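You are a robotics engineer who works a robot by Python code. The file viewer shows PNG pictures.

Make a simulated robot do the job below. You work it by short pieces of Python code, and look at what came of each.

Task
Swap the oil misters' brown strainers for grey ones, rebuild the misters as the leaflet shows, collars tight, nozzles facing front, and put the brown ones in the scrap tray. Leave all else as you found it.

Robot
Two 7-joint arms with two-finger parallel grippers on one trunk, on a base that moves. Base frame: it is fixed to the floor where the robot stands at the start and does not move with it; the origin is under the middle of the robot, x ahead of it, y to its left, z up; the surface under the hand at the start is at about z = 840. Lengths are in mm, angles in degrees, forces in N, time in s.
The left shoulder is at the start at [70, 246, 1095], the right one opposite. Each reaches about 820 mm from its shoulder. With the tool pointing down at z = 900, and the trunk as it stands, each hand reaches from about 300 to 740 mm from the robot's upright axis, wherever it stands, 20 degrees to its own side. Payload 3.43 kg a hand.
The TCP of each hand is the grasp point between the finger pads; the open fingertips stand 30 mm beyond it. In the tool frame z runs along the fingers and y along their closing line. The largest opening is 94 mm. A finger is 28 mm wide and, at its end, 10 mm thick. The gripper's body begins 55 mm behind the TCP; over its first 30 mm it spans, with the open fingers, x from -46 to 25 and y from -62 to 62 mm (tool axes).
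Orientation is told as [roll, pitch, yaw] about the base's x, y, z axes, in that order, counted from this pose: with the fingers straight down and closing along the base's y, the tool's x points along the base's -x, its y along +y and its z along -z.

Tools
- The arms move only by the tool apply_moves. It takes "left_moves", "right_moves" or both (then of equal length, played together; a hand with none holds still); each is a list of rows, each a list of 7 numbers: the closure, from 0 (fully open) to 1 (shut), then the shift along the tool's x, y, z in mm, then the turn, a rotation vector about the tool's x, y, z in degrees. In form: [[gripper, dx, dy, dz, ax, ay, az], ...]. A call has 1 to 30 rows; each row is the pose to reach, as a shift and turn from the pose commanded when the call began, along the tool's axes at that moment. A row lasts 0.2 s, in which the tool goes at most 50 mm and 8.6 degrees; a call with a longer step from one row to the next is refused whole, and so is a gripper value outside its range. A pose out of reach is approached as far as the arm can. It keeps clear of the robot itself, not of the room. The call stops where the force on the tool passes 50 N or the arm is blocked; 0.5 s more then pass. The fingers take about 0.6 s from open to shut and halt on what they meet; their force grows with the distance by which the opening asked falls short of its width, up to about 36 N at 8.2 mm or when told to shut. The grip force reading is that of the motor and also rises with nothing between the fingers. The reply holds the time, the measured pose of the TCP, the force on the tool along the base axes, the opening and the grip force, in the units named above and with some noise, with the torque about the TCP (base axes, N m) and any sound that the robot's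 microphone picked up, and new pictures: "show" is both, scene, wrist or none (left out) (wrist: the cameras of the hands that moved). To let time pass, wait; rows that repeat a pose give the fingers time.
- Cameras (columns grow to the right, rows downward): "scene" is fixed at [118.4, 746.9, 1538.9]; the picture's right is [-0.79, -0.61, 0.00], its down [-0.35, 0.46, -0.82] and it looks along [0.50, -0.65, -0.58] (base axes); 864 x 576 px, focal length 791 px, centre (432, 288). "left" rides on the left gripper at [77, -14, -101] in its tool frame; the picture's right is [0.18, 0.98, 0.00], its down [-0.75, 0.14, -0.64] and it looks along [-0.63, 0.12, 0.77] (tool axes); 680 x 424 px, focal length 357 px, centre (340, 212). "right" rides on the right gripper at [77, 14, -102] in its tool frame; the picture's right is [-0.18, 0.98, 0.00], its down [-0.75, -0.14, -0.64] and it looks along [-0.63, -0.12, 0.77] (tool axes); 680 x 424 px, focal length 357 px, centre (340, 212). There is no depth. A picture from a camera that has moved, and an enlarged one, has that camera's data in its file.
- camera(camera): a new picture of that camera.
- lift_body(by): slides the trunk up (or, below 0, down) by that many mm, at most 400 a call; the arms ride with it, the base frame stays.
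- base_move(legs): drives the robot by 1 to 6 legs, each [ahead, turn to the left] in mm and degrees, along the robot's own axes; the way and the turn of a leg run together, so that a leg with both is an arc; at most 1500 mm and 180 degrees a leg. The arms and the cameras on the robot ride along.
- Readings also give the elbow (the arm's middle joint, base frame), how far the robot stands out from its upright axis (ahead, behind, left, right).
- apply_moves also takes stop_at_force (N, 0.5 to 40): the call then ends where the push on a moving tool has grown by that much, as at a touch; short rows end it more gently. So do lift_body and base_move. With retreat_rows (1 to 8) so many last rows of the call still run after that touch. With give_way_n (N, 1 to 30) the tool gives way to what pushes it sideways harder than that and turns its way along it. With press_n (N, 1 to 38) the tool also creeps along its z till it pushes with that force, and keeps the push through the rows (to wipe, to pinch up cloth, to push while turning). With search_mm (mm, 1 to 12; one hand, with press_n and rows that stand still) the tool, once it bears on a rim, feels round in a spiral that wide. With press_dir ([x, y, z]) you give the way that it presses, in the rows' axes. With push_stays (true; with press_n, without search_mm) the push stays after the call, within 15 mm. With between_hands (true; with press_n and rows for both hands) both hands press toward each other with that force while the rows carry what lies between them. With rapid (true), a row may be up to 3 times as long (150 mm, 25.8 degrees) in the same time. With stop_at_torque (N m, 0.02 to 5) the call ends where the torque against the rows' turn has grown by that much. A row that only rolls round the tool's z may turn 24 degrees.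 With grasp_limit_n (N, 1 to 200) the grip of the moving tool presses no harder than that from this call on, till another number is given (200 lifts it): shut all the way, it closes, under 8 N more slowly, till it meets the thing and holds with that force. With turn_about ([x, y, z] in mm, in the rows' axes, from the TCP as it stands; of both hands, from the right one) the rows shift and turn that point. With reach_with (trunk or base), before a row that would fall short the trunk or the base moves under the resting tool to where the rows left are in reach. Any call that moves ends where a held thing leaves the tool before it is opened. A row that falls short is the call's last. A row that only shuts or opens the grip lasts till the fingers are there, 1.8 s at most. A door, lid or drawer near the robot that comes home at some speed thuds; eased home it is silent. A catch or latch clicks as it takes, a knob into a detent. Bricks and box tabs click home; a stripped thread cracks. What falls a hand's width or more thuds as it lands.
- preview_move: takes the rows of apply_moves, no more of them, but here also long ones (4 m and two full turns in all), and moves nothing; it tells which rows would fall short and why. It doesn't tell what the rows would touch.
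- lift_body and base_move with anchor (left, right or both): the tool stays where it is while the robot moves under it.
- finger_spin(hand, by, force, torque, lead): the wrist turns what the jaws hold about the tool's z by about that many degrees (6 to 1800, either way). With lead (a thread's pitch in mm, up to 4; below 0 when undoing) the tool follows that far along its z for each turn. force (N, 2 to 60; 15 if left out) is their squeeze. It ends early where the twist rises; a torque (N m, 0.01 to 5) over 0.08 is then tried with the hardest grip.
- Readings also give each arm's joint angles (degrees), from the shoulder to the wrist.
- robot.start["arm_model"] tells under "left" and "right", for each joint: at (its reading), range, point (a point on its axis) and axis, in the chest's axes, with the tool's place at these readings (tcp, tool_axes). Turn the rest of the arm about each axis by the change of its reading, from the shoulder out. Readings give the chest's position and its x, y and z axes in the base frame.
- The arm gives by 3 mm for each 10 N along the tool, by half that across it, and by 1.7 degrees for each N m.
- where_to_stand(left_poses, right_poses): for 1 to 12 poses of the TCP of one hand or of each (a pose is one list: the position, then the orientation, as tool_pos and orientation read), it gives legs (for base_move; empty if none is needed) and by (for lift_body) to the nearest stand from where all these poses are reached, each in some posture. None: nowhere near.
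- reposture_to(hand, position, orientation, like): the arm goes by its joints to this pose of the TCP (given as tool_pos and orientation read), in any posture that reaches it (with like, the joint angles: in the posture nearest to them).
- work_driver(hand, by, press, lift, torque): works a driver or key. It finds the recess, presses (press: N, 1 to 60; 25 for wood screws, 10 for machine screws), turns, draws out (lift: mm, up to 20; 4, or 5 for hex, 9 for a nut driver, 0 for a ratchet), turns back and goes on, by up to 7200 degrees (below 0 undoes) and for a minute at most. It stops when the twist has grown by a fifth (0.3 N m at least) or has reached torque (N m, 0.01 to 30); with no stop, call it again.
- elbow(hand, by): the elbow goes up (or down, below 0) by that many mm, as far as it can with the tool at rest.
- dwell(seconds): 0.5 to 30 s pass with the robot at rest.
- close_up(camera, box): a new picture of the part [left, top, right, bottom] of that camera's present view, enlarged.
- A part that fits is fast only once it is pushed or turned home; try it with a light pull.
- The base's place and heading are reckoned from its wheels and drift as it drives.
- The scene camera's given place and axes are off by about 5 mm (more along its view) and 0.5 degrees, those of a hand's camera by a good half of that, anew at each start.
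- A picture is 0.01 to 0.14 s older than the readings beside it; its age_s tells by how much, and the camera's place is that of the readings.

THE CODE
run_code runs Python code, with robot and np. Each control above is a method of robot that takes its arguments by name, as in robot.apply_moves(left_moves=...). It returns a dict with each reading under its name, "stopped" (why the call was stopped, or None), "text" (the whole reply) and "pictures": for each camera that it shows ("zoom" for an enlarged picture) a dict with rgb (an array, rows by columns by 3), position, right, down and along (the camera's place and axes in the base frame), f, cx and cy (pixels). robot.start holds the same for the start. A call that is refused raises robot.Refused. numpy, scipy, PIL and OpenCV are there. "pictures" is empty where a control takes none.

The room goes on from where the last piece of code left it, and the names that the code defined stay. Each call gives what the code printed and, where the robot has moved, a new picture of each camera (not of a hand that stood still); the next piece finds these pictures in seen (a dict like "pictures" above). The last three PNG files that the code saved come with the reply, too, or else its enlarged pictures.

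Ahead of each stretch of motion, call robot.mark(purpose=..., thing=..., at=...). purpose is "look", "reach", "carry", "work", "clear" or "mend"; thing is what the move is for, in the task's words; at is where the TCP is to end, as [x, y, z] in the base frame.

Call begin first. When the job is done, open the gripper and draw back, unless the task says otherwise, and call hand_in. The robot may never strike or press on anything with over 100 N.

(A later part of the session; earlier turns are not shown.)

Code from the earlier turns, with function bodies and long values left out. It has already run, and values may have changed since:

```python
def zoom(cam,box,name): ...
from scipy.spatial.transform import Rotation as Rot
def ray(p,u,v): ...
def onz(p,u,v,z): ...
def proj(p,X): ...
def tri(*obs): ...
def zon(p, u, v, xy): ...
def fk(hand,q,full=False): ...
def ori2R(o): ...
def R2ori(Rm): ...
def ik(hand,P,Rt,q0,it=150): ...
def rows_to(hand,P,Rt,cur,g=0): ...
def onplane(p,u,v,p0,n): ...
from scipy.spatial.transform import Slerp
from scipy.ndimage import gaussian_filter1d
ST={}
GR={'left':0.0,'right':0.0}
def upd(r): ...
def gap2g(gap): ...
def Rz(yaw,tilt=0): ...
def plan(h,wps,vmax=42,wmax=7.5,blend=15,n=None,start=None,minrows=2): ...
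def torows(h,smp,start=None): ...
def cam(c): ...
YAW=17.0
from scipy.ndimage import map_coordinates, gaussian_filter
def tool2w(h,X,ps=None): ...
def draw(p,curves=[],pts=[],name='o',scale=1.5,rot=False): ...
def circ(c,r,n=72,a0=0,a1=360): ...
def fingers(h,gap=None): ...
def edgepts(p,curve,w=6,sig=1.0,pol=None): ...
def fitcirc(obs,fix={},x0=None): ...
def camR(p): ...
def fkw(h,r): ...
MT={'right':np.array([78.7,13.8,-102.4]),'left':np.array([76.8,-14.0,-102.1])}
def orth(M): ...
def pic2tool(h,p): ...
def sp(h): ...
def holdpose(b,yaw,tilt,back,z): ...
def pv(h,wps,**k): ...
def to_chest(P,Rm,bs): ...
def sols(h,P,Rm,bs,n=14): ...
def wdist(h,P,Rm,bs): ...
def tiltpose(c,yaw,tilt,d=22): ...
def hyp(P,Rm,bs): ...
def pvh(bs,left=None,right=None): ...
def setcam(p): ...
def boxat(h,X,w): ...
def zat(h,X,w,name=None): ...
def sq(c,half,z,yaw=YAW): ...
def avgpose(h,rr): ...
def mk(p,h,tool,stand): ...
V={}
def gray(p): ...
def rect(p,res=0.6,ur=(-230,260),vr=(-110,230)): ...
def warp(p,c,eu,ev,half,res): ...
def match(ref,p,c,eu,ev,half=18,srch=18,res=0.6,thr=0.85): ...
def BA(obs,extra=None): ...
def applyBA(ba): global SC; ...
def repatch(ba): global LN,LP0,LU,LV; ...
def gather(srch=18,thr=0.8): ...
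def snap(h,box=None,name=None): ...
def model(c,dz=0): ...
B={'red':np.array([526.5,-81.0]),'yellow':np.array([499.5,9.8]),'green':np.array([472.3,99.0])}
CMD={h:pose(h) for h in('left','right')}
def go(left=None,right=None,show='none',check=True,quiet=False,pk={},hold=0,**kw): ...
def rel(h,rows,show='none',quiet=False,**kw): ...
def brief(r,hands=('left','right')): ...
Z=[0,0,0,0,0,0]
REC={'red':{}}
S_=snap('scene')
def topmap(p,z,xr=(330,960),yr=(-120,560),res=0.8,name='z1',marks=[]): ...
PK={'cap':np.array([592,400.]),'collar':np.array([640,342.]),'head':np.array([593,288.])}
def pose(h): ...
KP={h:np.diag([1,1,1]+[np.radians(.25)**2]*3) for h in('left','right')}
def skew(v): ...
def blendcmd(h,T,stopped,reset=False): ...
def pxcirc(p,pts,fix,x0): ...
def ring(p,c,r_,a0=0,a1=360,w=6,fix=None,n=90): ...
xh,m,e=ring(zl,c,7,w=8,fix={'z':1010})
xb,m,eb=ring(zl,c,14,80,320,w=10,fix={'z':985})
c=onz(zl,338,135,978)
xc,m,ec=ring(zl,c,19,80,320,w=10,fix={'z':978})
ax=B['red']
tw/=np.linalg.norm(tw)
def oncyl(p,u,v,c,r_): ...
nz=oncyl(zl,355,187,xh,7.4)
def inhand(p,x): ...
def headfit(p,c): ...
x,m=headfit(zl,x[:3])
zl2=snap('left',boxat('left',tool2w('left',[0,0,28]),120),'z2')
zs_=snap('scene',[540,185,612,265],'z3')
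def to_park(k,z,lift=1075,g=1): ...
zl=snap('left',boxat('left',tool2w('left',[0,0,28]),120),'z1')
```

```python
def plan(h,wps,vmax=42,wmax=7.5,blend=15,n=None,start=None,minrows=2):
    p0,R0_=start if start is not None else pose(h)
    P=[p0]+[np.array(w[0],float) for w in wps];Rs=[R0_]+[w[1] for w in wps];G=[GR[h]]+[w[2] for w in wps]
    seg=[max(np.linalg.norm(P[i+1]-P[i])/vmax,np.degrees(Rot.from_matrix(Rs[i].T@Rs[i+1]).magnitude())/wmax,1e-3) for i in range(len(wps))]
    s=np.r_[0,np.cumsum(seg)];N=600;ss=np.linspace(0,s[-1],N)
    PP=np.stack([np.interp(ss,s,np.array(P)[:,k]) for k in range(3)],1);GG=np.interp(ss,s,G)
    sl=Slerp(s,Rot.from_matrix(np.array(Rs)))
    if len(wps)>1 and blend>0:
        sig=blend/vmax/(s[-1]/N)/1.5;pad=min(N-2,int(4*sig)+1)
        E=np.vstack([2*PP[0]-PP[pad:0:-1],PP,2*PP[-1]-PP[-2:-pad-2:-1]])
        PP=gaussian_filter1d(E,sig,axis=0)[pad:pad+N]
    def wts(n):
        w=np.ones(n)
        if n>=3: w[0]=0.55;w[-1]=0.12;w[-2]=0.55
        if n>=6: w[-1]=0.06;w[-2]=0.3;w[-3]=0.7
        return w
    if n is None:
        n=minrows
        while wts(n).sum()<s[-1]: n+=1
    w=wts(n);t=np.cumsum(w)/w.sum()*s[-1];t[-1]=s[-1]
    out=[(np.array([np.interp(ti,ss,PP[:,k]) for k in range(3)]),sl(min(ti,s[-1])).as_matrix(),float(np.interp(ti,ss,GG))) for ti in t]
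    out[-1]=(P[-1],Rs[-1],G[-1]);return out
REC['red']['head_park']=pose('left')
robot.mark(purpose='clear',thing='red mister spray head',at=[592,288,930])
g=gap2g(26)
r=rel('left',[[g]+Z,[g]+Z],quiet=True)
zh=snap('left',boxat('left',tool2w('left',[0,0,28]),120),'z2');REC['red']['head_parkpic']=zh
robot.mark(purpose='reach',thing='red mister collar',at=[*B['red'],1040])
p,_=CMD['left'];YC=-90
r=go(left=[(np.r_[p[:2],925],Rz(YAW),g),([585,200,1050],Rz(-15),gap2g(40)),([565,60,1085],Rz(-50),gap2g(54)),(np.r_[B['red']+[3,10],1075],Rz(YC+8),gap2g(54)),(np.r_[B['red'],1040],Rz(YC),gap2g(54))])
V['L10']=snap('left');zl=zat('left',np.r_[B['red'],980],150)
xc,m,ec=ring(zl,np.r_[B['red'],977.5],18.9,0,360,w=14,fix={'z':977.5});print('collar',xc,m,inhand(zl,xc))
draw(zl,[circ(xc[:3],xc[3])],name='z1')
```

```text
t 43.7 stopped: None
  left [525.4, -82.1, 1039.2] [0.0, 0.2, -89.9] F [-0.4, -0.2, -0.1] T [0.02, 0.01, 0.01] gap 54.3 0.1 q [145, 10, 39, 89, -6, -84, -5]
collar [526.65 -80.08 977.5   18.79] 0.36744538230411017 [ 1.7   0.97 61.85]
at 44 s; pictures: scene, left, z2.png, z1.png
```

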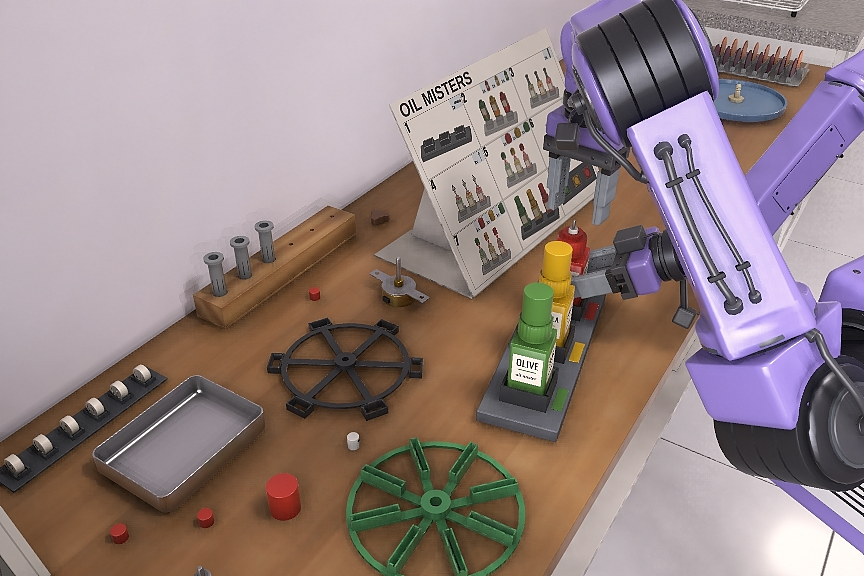

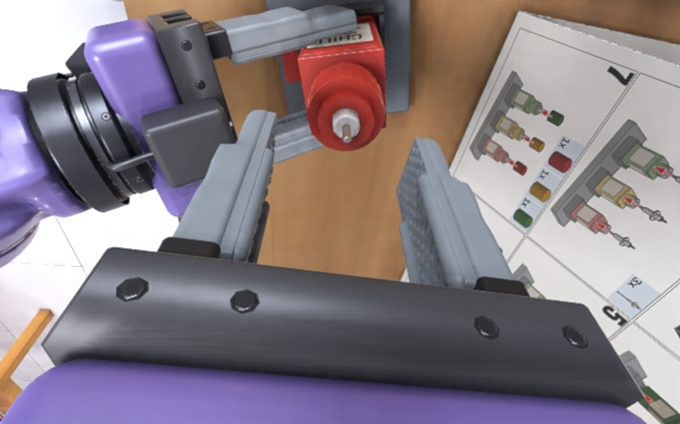

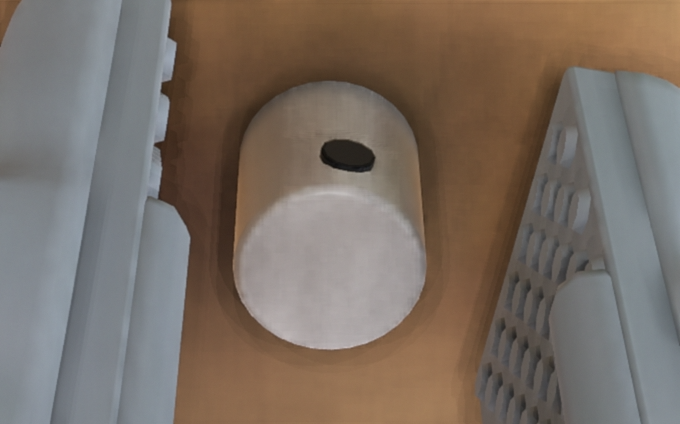

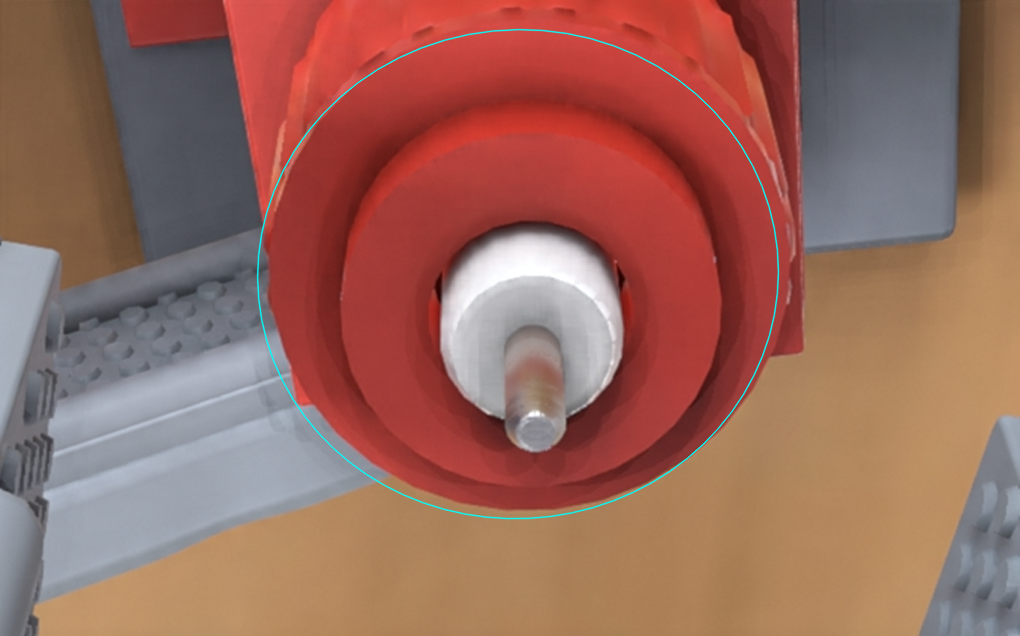

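```python
for n in('R5',): V.pop(n,None)
obs=gather(12);ba=BA(obs);applyBA(ba);repatch(ba)
def seek(p,c,r_,span=4,a0=0,a1=360,step=0.25,sig=1.5,n=72):
    im=gaussian_filter(p['rgb'].astype(float),(sig,sig,0));gy,gx=np.gradient(im,axis=(0,1))
    best=(-1,None);base=circ(c,r_,n,a0,a1)
    uv=proj(p,base);t=np.gradient(uv,axis=0);t/=np.linalg.norm(t,axis=1)[:,None];nn=np.stack([t[:,1],-t[:,0]],1)
    ds=np.arange(-span,span+.01,step);D=np.array([[a,b,0] for a in ds for b in ds])
    UV=proj(p,base[None]+D[:,None])-.5;H,W=im.shape[:2]
    i=np.clip(np.round(UV[...,1]).astype(int),0,H-1);j=np.clip(np.round(UV[...,0]).astype(int),0,W-1)
    g=np.linalg.norm(gx[i,j]*nn[None,:,0,None]+gy[i,j]*nn[None,:,1,None],axis=2)
    return np.array(c,float)+D[np.sqrt(g).sum(1).argmax()]
def findring(p,c,r_,a0=0,a1=360,span=4,fix=None,w=3.5):
    c=seek(p,np.array(c,float),r_,span,a0,a1);x,m,e=ring(p,c,r_,a0,a1,w=w,fix=fix if fix is not None else {'z':c[2]});return x,m,e
setcam(zl)
xc,m,ec=findring(zl,np.r_[B['red'],977.5],18.9);print('collar',xc,m,inhand(zl,xc))
xp,m,ep=findring(zl,np.r_[B['red'],991],6.0);print('pump top',xp,m,inhand(zl,xp))
xb,m,eb=findring(zl,np.r_[B['red'],984],13);print('boss',xb,m,inhand(zl,xb))
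draw(zl,[circ(x[:3],x[3]) for x in(xc,xp,xb)],name='z1')
for k in('cappic',): setcam(REC['red'][k])
for n in('L6','L7','L9'):
    print(n,findring(V[n],np.r_[B['red'],1016 if n!='L9' else 1009],16.2 if n!='L9' else 6.85,fix={'r':16.2 if n!='L9' else 6.85},w=2.5)[:2])
print(MT,ba['dv']['L10'],ba['dv']['L9'],ba['dv']['L7'])
```

```text
left [-1.13 -1.57  0.53 -0.22  0.33 -0.23] sd [0.37 0.43 0.54 0.05 0.06 0.06]
right [-1.31  0.87  2.47 -0.14  0.26  0.14] sd [0.57 0.43 0.52 0.05 0.08 0.06]
scene [ 9.07 -4.13 -6.61  0.22  0.51  0.1 ] sd [1.36 1.14 1.52 0.06 0.08 0.06]
stands [-1.55 -1.19 -0.02 -1.25 -1.15 -0.05] sd [0.53 1.08 0.09 0.47 0.84 0.07]
{'R0': (37, 0.08), 'L0': (6, 0.14), 'R1': (46, 0.07), 'L1': (5, 0.16), 'R2': (29, 0.08), 'R3': (18, 0.11), 'R4': (31, 0.09), 'L5': (34, 0.12), 'R6': (40, 0.06), 'L6': (22, 0.1), 'S': (52, 0.08), 'Sa': (6, 0.08), 'Sb': (2, 0.32), 'L7': (14, 0.11), 'R7': (21, 0.05), 'L9': (20, 0.11), 'L10': (17, 0.08)}
plane [ 699.64 -189.21  926.99] [-0.87 -0.01  0.5 ] 0.08521980215307459
collar [527.92 -79.52 977.5   18.86] 0.07638299472628418 [ 2.26  2.25 61.85]
pump top [527.38 -77.77 991.     6.16] 0.03035351376662687 [ 4.06  1.73 48.36]
boss [522.14 -78.27 984.    12.94] 0.09955134974815394 [ 3.54 -3.52 55.35]
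L6 (array([ 525.77,  -80.77, 1017.9 ,   16.2 ]), 0.10670762940454814)
L7 (array([ 526.49,  -80.65, 1015.4 ,   16.2 ]), 0.09877147868800051)
L9 (array([ 523.14,  -82.6 , 1016.96,    6.85]), 0.14852601416192046)
{'right': array([ 77.39,  14.67, -99.93]), 'left': array([  75.67,  -15.57, -101.57])} [-0.03 -0.07  0.14  0.   -0.01 -0.02] [ 0.06 -0.22  0.45 -0.   -0.02 -0.01] [-0.09  0.48 -0.69  0.04  0.04  0.04]
at 44 s; pictures: z1.png
```

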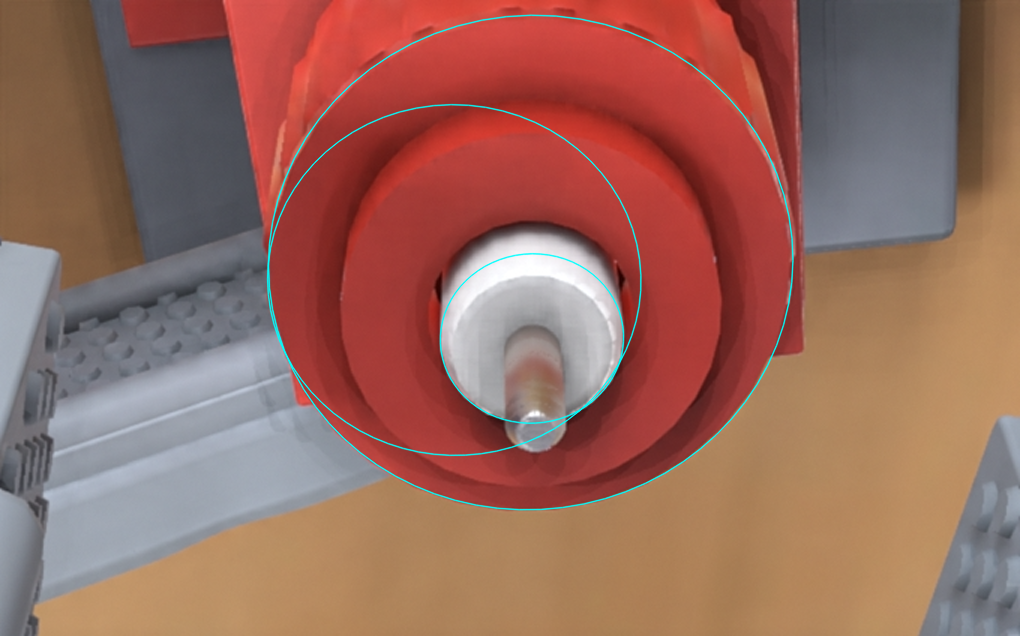

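```python
B['red']=np.array([527.6,-80.4])
robot.mark(purpose='reach',thing='red mister collar',at=[*B['red'],988])
r=go(left=[(np.r_[B['red'],988],Rz(YC),gap2g(47))],pk=dict(vmax=25))
V['L11']=snap('left');zl1=zat('left',np.r_[B['red'],980],180)
xc1,m,ec1=findring(zl1,np.r_[B['red'],975.5],18.9);print('collar',xc1,m,inhand(zl1,xc1))
print(fitcirc([(zl1,ec1),(zl,ec)],{},xc1),fitcirc([(zl1,ec1)],{'r':18.95},xc1))
draw(zl1,[circ(xc1[:3],xc1[3])]+fingers('left'),name='z1')
z=snap('scene',[540,185,660,305],'z2')
```

```text
t 45.2 stopped: None
  left [527.4, -80.1, 987.6] [0.3, -0.2, -89.9] F [0.8, -0.5, -0.4] T [0.01, -0.01, -0.01] gap 47.4 0.1 q [142, 10, 37, 93, -12, -74, -7]
collar [527.95 -80.15 975.5   18.91] 0.026606411051039558 [-0.55  0.51 11.79]
(array([528.25, -81.21, 973.9 ,  19.21]), 0.0512500117929271) (array([527.99, -80.32, 975.25,  18.95]), 0.02666120048686338)
at 45 s; pictures: scene, left, z1.png, z2.png
```

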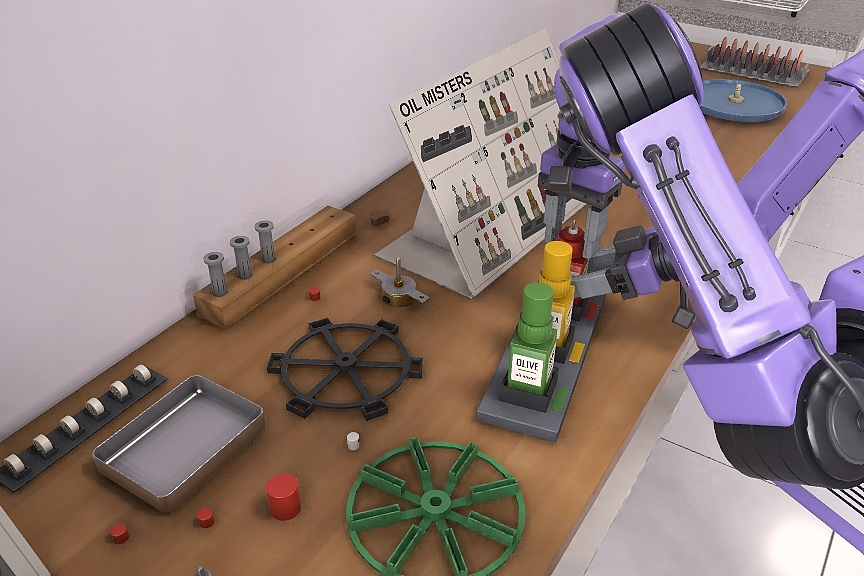

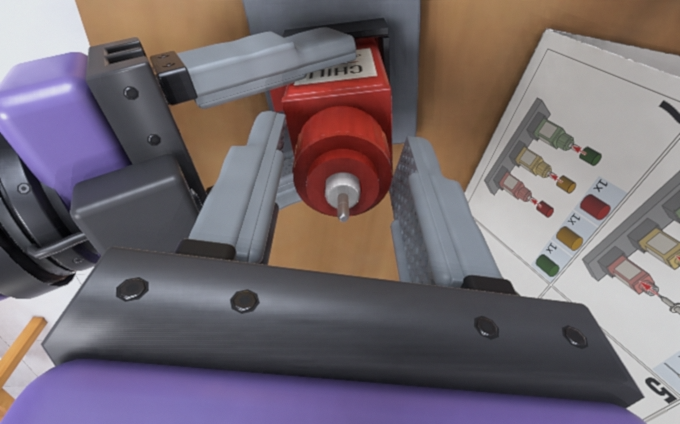

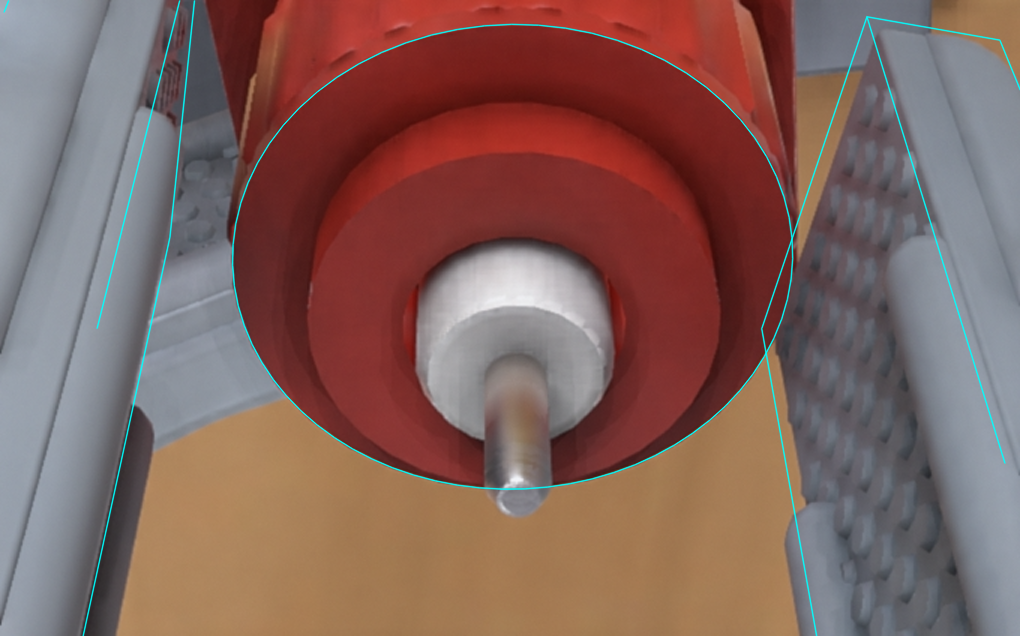

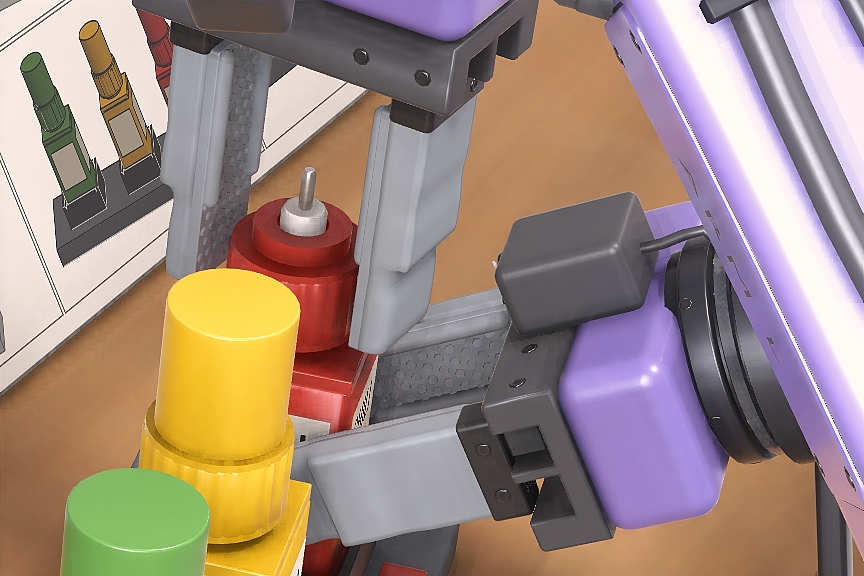

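```python
robot.mark(purpose='work',thing='red mister collar',at=[*B['red'],995])
r=rel('left',[[1]+Z],grasp_limit_n=200)
REC['red']['collar']=pose('left');REC['red']['collarpic']=zat('left',np.r_[B['red'],980],180)
r=robot.finger_spin(hand='left',by=-1080,force=22,torque=1.2,lead=-3);upd(r);brief(r)
z=snap('scene',[540,185,660,305],'z2');zl=zat('left',np.r_[B['red'],980],180,'z1')
```

```text
t 45.8 stopped: None
  left [527.7, -80.1, 987.7] [0.3, -0.2, -89.9] F [0.6, 0.3, 0.9] T [-0.02, 0.0, -0.02] gap 36.3 35.9 q [142, 10, 37, 93, -12, -74, -7]
t 119.2 stopped: None
  left [529.8, -78.9, 996.7] [0.3, 0.8, 165.3] F [-0.9, 0.7, -0.7] T [-0.02, -0.01, 0.01] gap 55.3 0.1 q [101, 30, 91, 93, -41, -117, -73]
  right [508.5, -86.1, 919.7] [0.5, -61.8, 16.5] F [0.5, -0.2, -1.5] T [0.01, 0.01, 0.0] gap 49.4 23.6 q [121, 12, 49, 119, -151, -52, 136]
  | fingers rolled: -797.0
  | strokes: 6
at 119 s; pictures: scene, left, z2.png, z1.png
```

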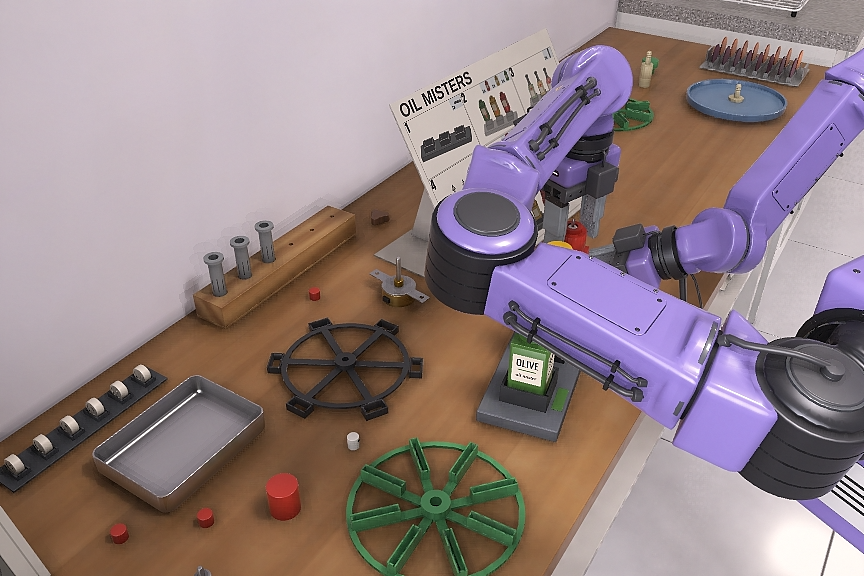

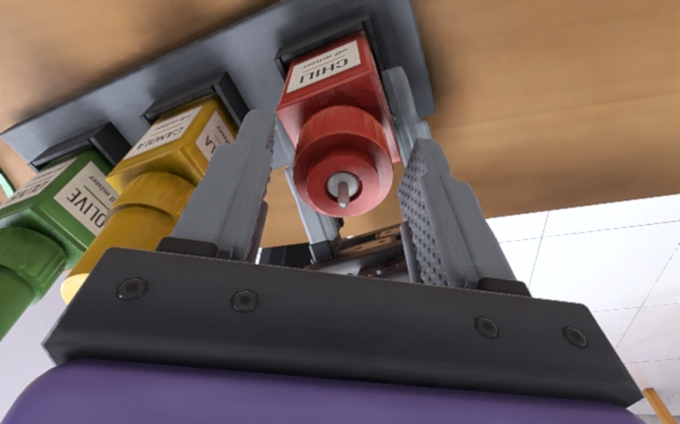

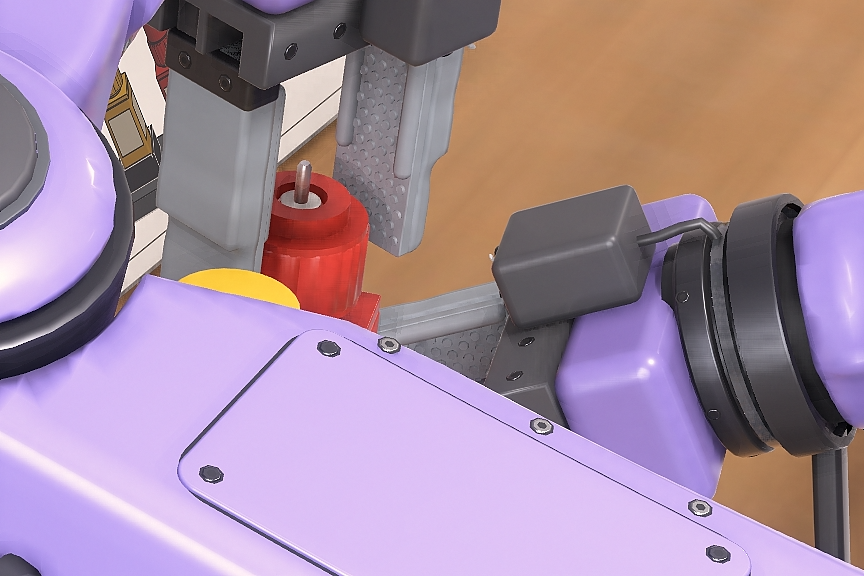

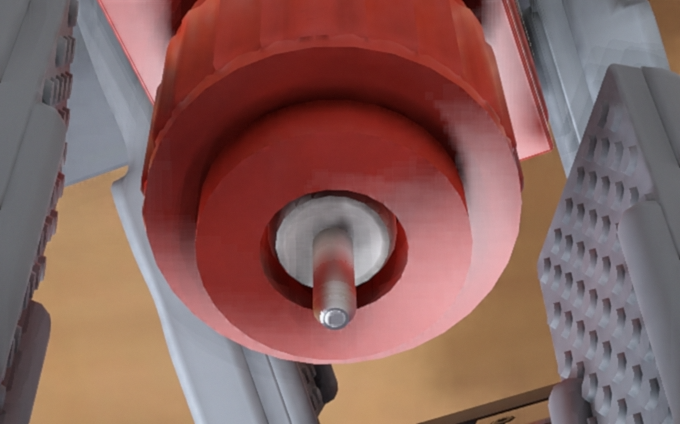

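```python
print(r['text'])
CMD['left']=pose('left');KP['left']=np.diag([1,1,1]+[np.radians(.25)**2]*3);GR['left']=gap2g(55)
xc2,m,ec2=findring(zl,np.r_[B['red'],983],18.95,span=6,fix={'r':18.95});print('collar',xc2,m,inhand(zl,xc2))
draw(zl,[circ(xc2[:3],xc2[3])],name='z1')
zr=zat('right',np.r_[B['red']-[21,6],915],400,'z2')
```

```text
time_s: 119.2
left_tool_pos: [529.8, -78.9, 996.7]
left_orientation: [0.3, 0.8, 165.3]
left_force: [-0.9, 0.7, -0.7]
left_mean force: [0.06, 0.15, -0.2]
left_ft_torque: [-0.02, -0.01, 0.01]
left_finger_gap: 55.3
left_finger_force: 0.1
left_joint angles: [101.1, 30.2, 90.8, 92.6, -41.3, -117.2, -72.6]
left_elbow: [456.4, 248.1, 1147.7]
right_tool_pos: [508.5, -86.1, 919.7]
right_orientation: [0.5, -61.8, 16.5]
right_force: [0.5, -0.2, -1.5]
right_mean force: [-0.02, 0.12, -0.52]
right_ft_torque: [0.01, 0.01, 0.0]
right_finger_gap: 49.4
right_finger_force: 23.6
right_joint angles: [120.9, 12.4, 48.7, 119.3, -151.0, -51.8, 136.2]
right_elbow: [231.9, -366.0, 1225.9]
trunk travel left (down, up): [-675.0, 165.0]
robot x, y, heading: [22.2, 16.2, -20.0]
stands out: [611.0, 272.0, 431.0, 359.0]
chest position: [22.3, 15.7, 1094.1]
chest axes: [[0.9407, -0.3393, -0.0002], [0.3393, 0.9407, -0.0001], [0.0002, 0.0, 1.0]]
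fingers rolled: -797.0
strokes: 6
collar [529.77 -79.92 984.55  18.95] 0.023649677810238856 [ 0.17  0.64 11.3 ]
at 119 s; pictures: z1.png, z2.png
```

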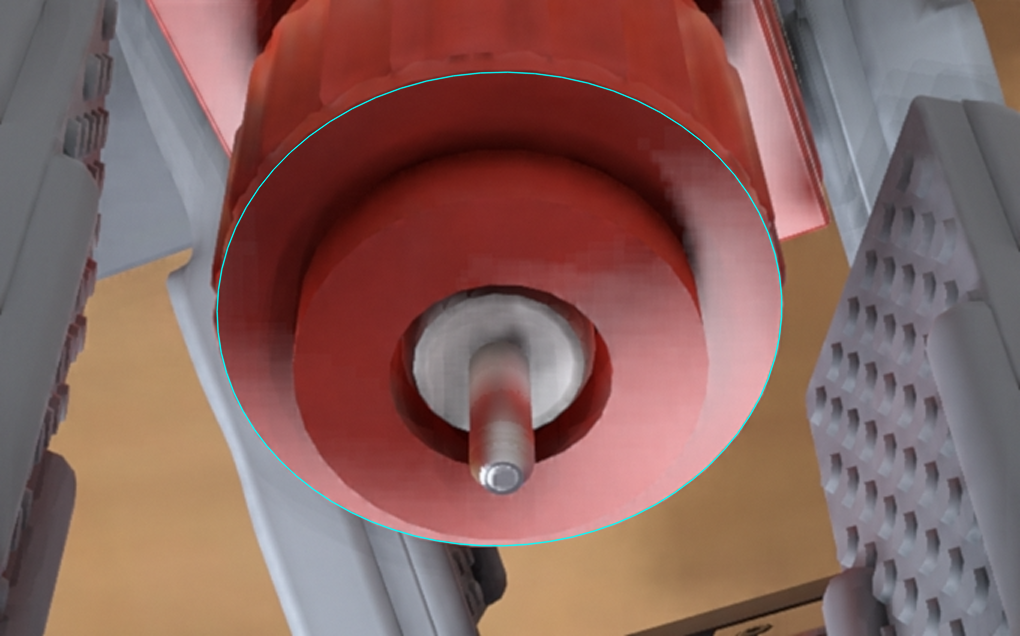

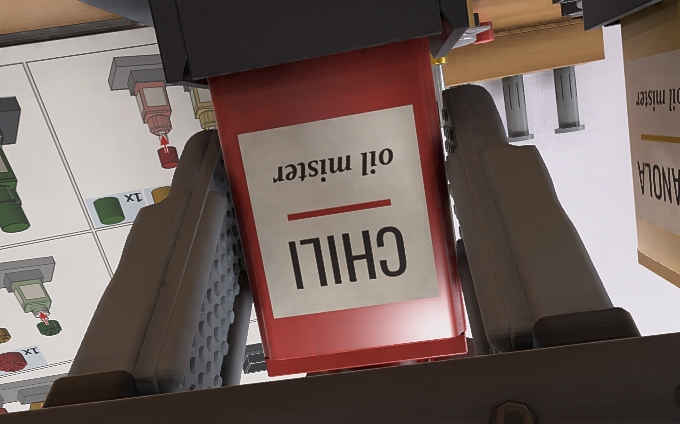

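```python
def turnrows(deg,pitch=3.0,g=1,step=22,dz0=0):
    n=int(np.ceil(abs(deg)/step+1.2));w=np.ones(n);w[0]=.5;w[-1]=.3;a=np.cumsum(w)/w.sum()*deg
    return [[g,0,0,dz0+x/360*pitch,0,0,x] for x in a]
rows=turnrows(-212)
print(robot.preview_move(left_moves=[[float(x) for x in q] for q in rows])['text'])
```

```text
every row is in reach
at 119 s; pictures: scene
```

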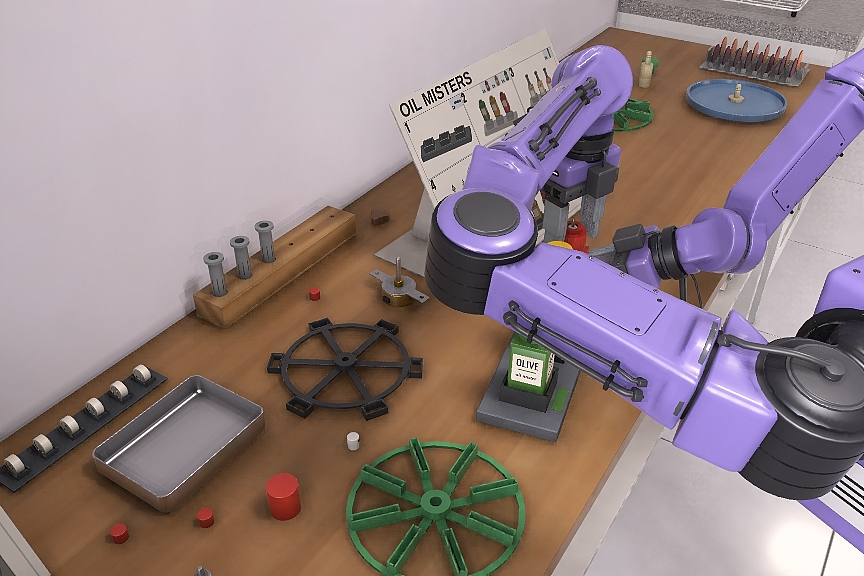

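```python
robot.mark(purpose='work',thing='red mister collar',at=[529.8,-79,1002])
r=rel('left',[[1]+Z],grasp_limit_n=22)
try: r=rel('left',turnrows(-212))
except robot.Refused as e: print('refused',e)
else:
    print(ST['left_elbow'])
    r=rel('left',[[1,0,0,-d,0,0,0] for d in(1.5,3,4.5,6)],stop_at_force=4);brief(r,['right'])
z=snap('scene',[540,185,660,305],'z2');zl=zat('left',np.r_[B['red'],985],180,'z1')
```

```text
t 120.3 stopped: None
  left [529.8, -79.4, 997.1] [0.5, 0.6, 165.2] F [-0.7, 0.5, -0.2] T [0.01, 0.0, -0.02] gap 35.9 21.5 q [101, 30, 91, 92, -41, -117, -73]
t 123.1 stopped: None
  left [529.9, -79.6, 997.8] [-0.1, -0.4, 17.3] F [-0.3, 0.9, 1.4] T [0.31, 0.12, 0.01] gap 36.2 20.9 q [137, 16, 45, 92, -19, -81, 108]
  ( right [508.4, -86.0, 919.6] F [-2.0, 0.3, -2.1] T [-0.16, -0.11, 0.01] )
[389.4, 206.6, 1291.0]
t 124.5 stopped: stopped in row 4 (left hand): the force on the tool changed by as much as was asked; the commanded pose now lies on the row's line, as far along as the tool got
  left [530.2, -80.3, 998.4] [-0.2, -0.3, 17.3] F [0.1, 0.3, -1.6] T [0.02, 0.04, 0.04] gap 36.2 20.8 q [137, 16, 45, 92, -19, -81, 108]
  | stopped in row 4 (left hand): the force on the tool changed by as much as was asked; the commanded pose now lies on the row's line, as far along as the tool got
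t 124.5 stopped: stopped in row 4 (left hand): the force on the tool changed by as much as was asked; the commanded pose now lies on the row's line, as far along as the tool got
  right [508.3, -87.5, 921.1] [-0.2, -61.9, 17.1] F [-1.0, 0.6, -0.5] T [0.0, -0.02, -0.04] gap 49.4 23.6 q [121, 12, 49, 119, -151, -52, 136]
  | stopped in row 4 (left hand): the force on the tool changed by as much as was asked; the commanded pose now lies on the row's line, as far along as the tool got
at 124 s; pictures: scene, left, z2.png, z1.png
```

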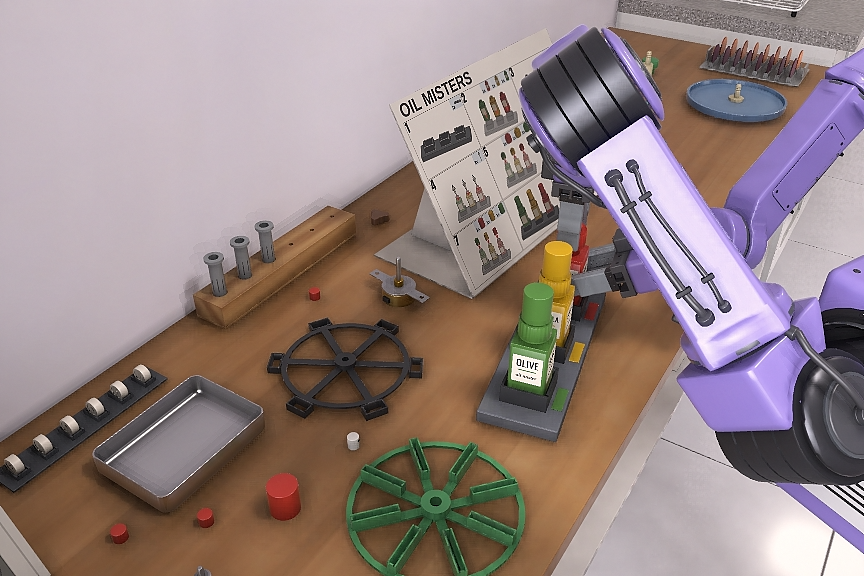

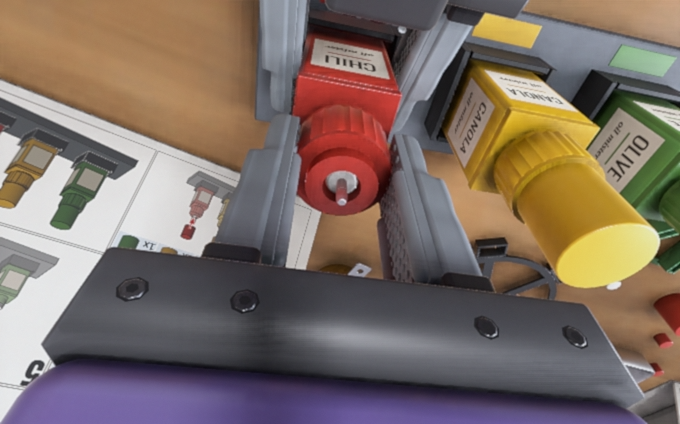

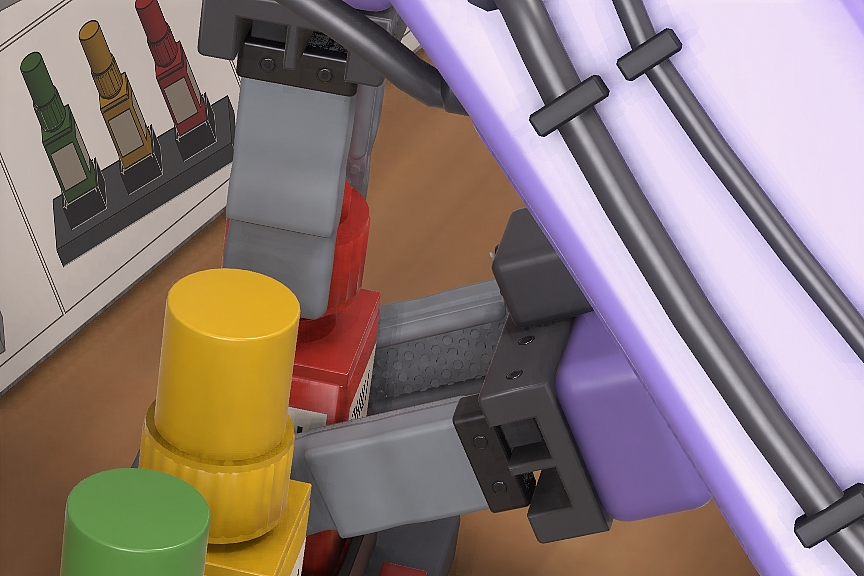

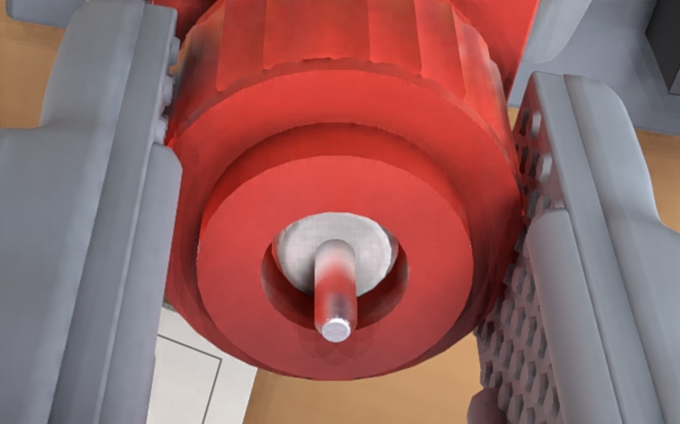

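```python
def stroke_back(deg,gap=46):
    g=gap2g(gap);return rel('left',[[g]+Z]+turnrows(deg,0,g,step=23.5),quiet=True)
robot.mark(purpose='work',thing='red mister collar',at=[530,-80,1005])
r=stroke_back(330);brief(r,['left']);print(ST['left_elbow'])
zl=zat('left',np.r_[B['red'],985],180)
xc2,m,ec2=findring(zl,tool2w('left',[0,0,11]),18.95,span=4,fix={'r':18.95});print('collar',xc2,m,inhand(zl,xc2))
r=rel('left',[[1]+Z],quiet=True)
r=rel('left',turnrows(-330,step=23.5))
r=rel('left',[[1,0,0,-d,0,0,0] for d in(1.5,3,4.5,6,8)],stop_at_force=4);brief(r,['right'])
z=snap('scene',[540,185,660,305],'z2');zl=zat('left',np.r_[B['red'],985],180,'z1')
```

```text
t 128.5 stopped: None
  left [529.8, -79.9, 998.6] [-0.9, -0.1, 47.2] F [0.5, 0.2, 0.3] T [0.01, 0.03, 0.0] gap 46.1 0.0 q [81, 26, 116, 93, -40, -145, -172]
[462.5, 228.0, 1066.9]
collar [529.53 -80.49 987.16  18.95] 0.030662212261123756 [ 0.58 -0.47 11.48]
t 133.4 stopped: None
  left [529.9, -80.3, 1003.0] [-0.7, -0.5, 17.4] F [-0.5, -0.5, 0.1] T [-0.01, 0.01, -0.03] gap 36.3 20.8 q [138, 16, 44, 92, -19, -80, 108]
t 134.8 stopped: None
  left [529.0, -79.3, 1011.0] [-0.8, -0.5, 17.3] F [-0.1, -0.6, -0.5] T [0.01, 0.0, 0.0] gap 36.3 20.4 q [139, 16, 45, 92, -18, -81, 107]
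t 134.8 stopped: None
  right [508.2, -87.6, 921.0] [-0.2, -61.9, 17.1] F [-0.4, -0.3, 0.2] T [0.0, 0.02, -0.01] gap 49.4 22.7 q [121, 12, 49, 119, -151, -52, 136]
at 135 s; pictures: scene, left, z2.png, z1.png
```

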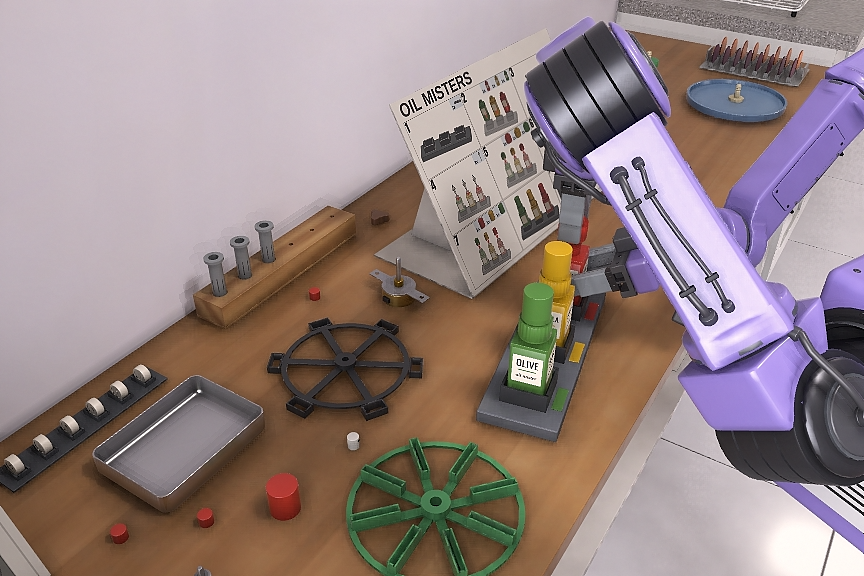

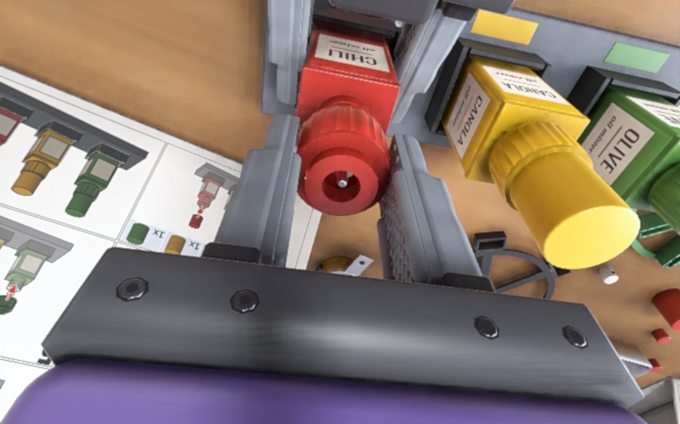

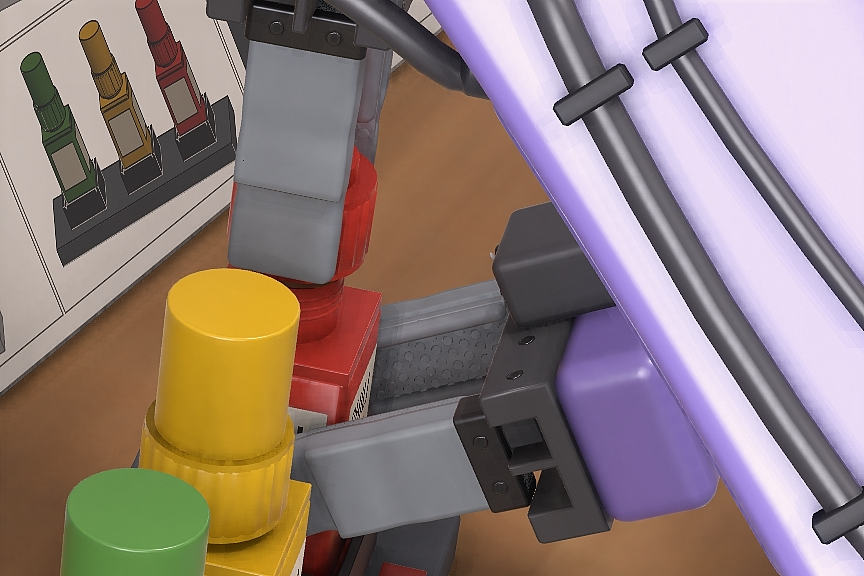

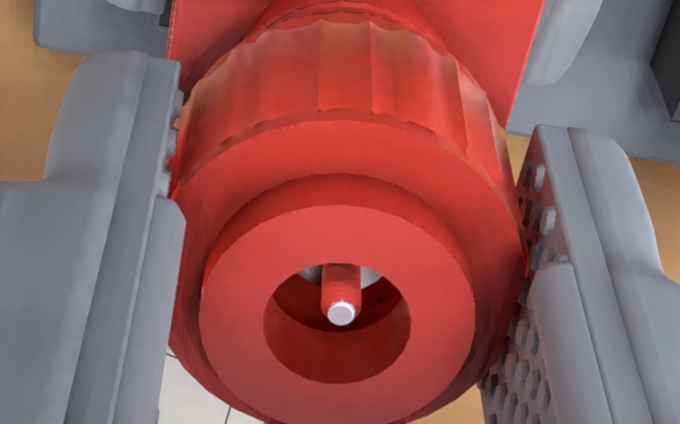

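```python
REC['red']['collar_off']=pose('left');REC['red']['collarpic2']=zl
xc2,m,ec2=findring(zl,tool2w('left',[0,0,11]),18.95,span=4,fix={'r':18.95});print('collar in hand',inhand(zl,xc2),m)
CMD['left']=pose('left');KP['left']=np.diag([1,1,1]+[np.radians(.3)**2]*3)
robot.mark(purpose='carry',thing='red mister collar',at=[*PK['collar'],876])
def to_park(k,z,lift=1080,g=1):
    p,_=CMD['left']
    return go(left=[(np.r_[p[:2],lift],Rz(YAW),g),([p[0]+45,max(p[1]+130,120),lift+5],Rz(YAW),g),(np.r_[PK[k]+[0,-20],985],Rz(YAW),g),(np.r_[PK[k],z+40],Rz(YAW),g),(np.r_[PK[k],z],Rz(YAW),g)])
r=to_park('collar',882)
r=rel('left',[[1,0,0,d,0,0,0] for d in(2,4,6,8,10,12)],stop_at_force=2.5)
REC['red']['collar_park']=pose('left')
```

```text
collar in hand [ 0.47 -0.18 11.42] 0.03967341003937719
t 138.8 stopped: None
  left [642.2, 341.4, 882.4] [0.3, 0.2, 16.8] F [-0.8, -0.5, -0.5] T [0.01, 0.02, -0.04] gap 36.3 20.6 q [144, 73, 21, 90, -50, -89, 69]
  ( right [508.2, -87.4, 921.0] F [-0.8, -0.2, -1.6] T [0.0, 0.02, 0.02] )
t 140.3 stopped: stopped in row 5 (left hand): the force on the tool changed by as much as was asked; the commanded pose now lies on the row's line, as far along as the tool got
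  left [642.0, 342.9, 877.7] [0.2, 0.2, 16.8] F [0.5, 0.7, 0.7] T [-0.03, -0.03, -0.01] gap 36.3 20.8 q [144, 73, 21, 89, -50, -88, 68]
  | stopped in row 5 (left hand): the force on the tool changed by as much as was asked; the commanded pose now lies on the row's line, as far along as the tool got
at 140 s; pictures: scene, left
```

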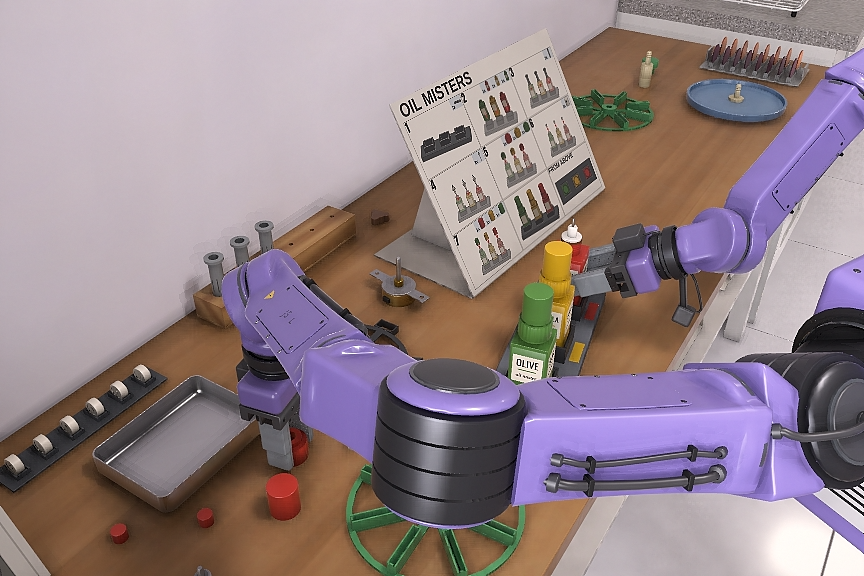

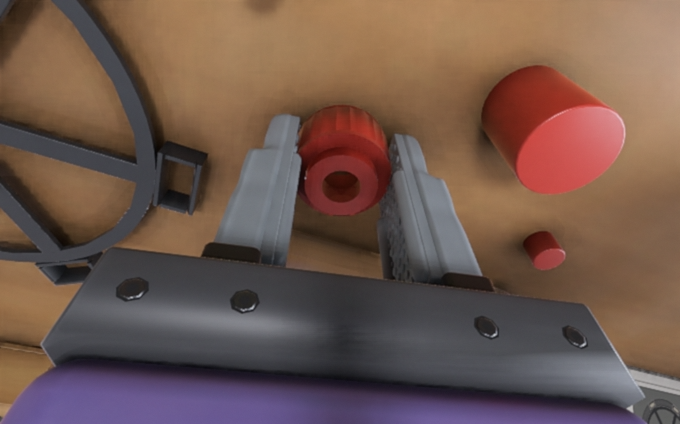

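```python
print(ST['left_elbow'])
zs_=snap('scene',[548,212,596,252]);ax=np.array([529.7,-80.2])
draw(zs_,[circ(np.r_[ax,z],r_) for z,r_ in[(1003,2),(990,6.1),(976,13.5),(970,13.5)]],name='z1',scale=1.2)
zr=zat('right',np.r_[B['red']-[21,6],915],500,'z2')
```

```text
[336.4, 453.4, 1155.7]
at 140 s; pictures: z1.png, z2.png
```

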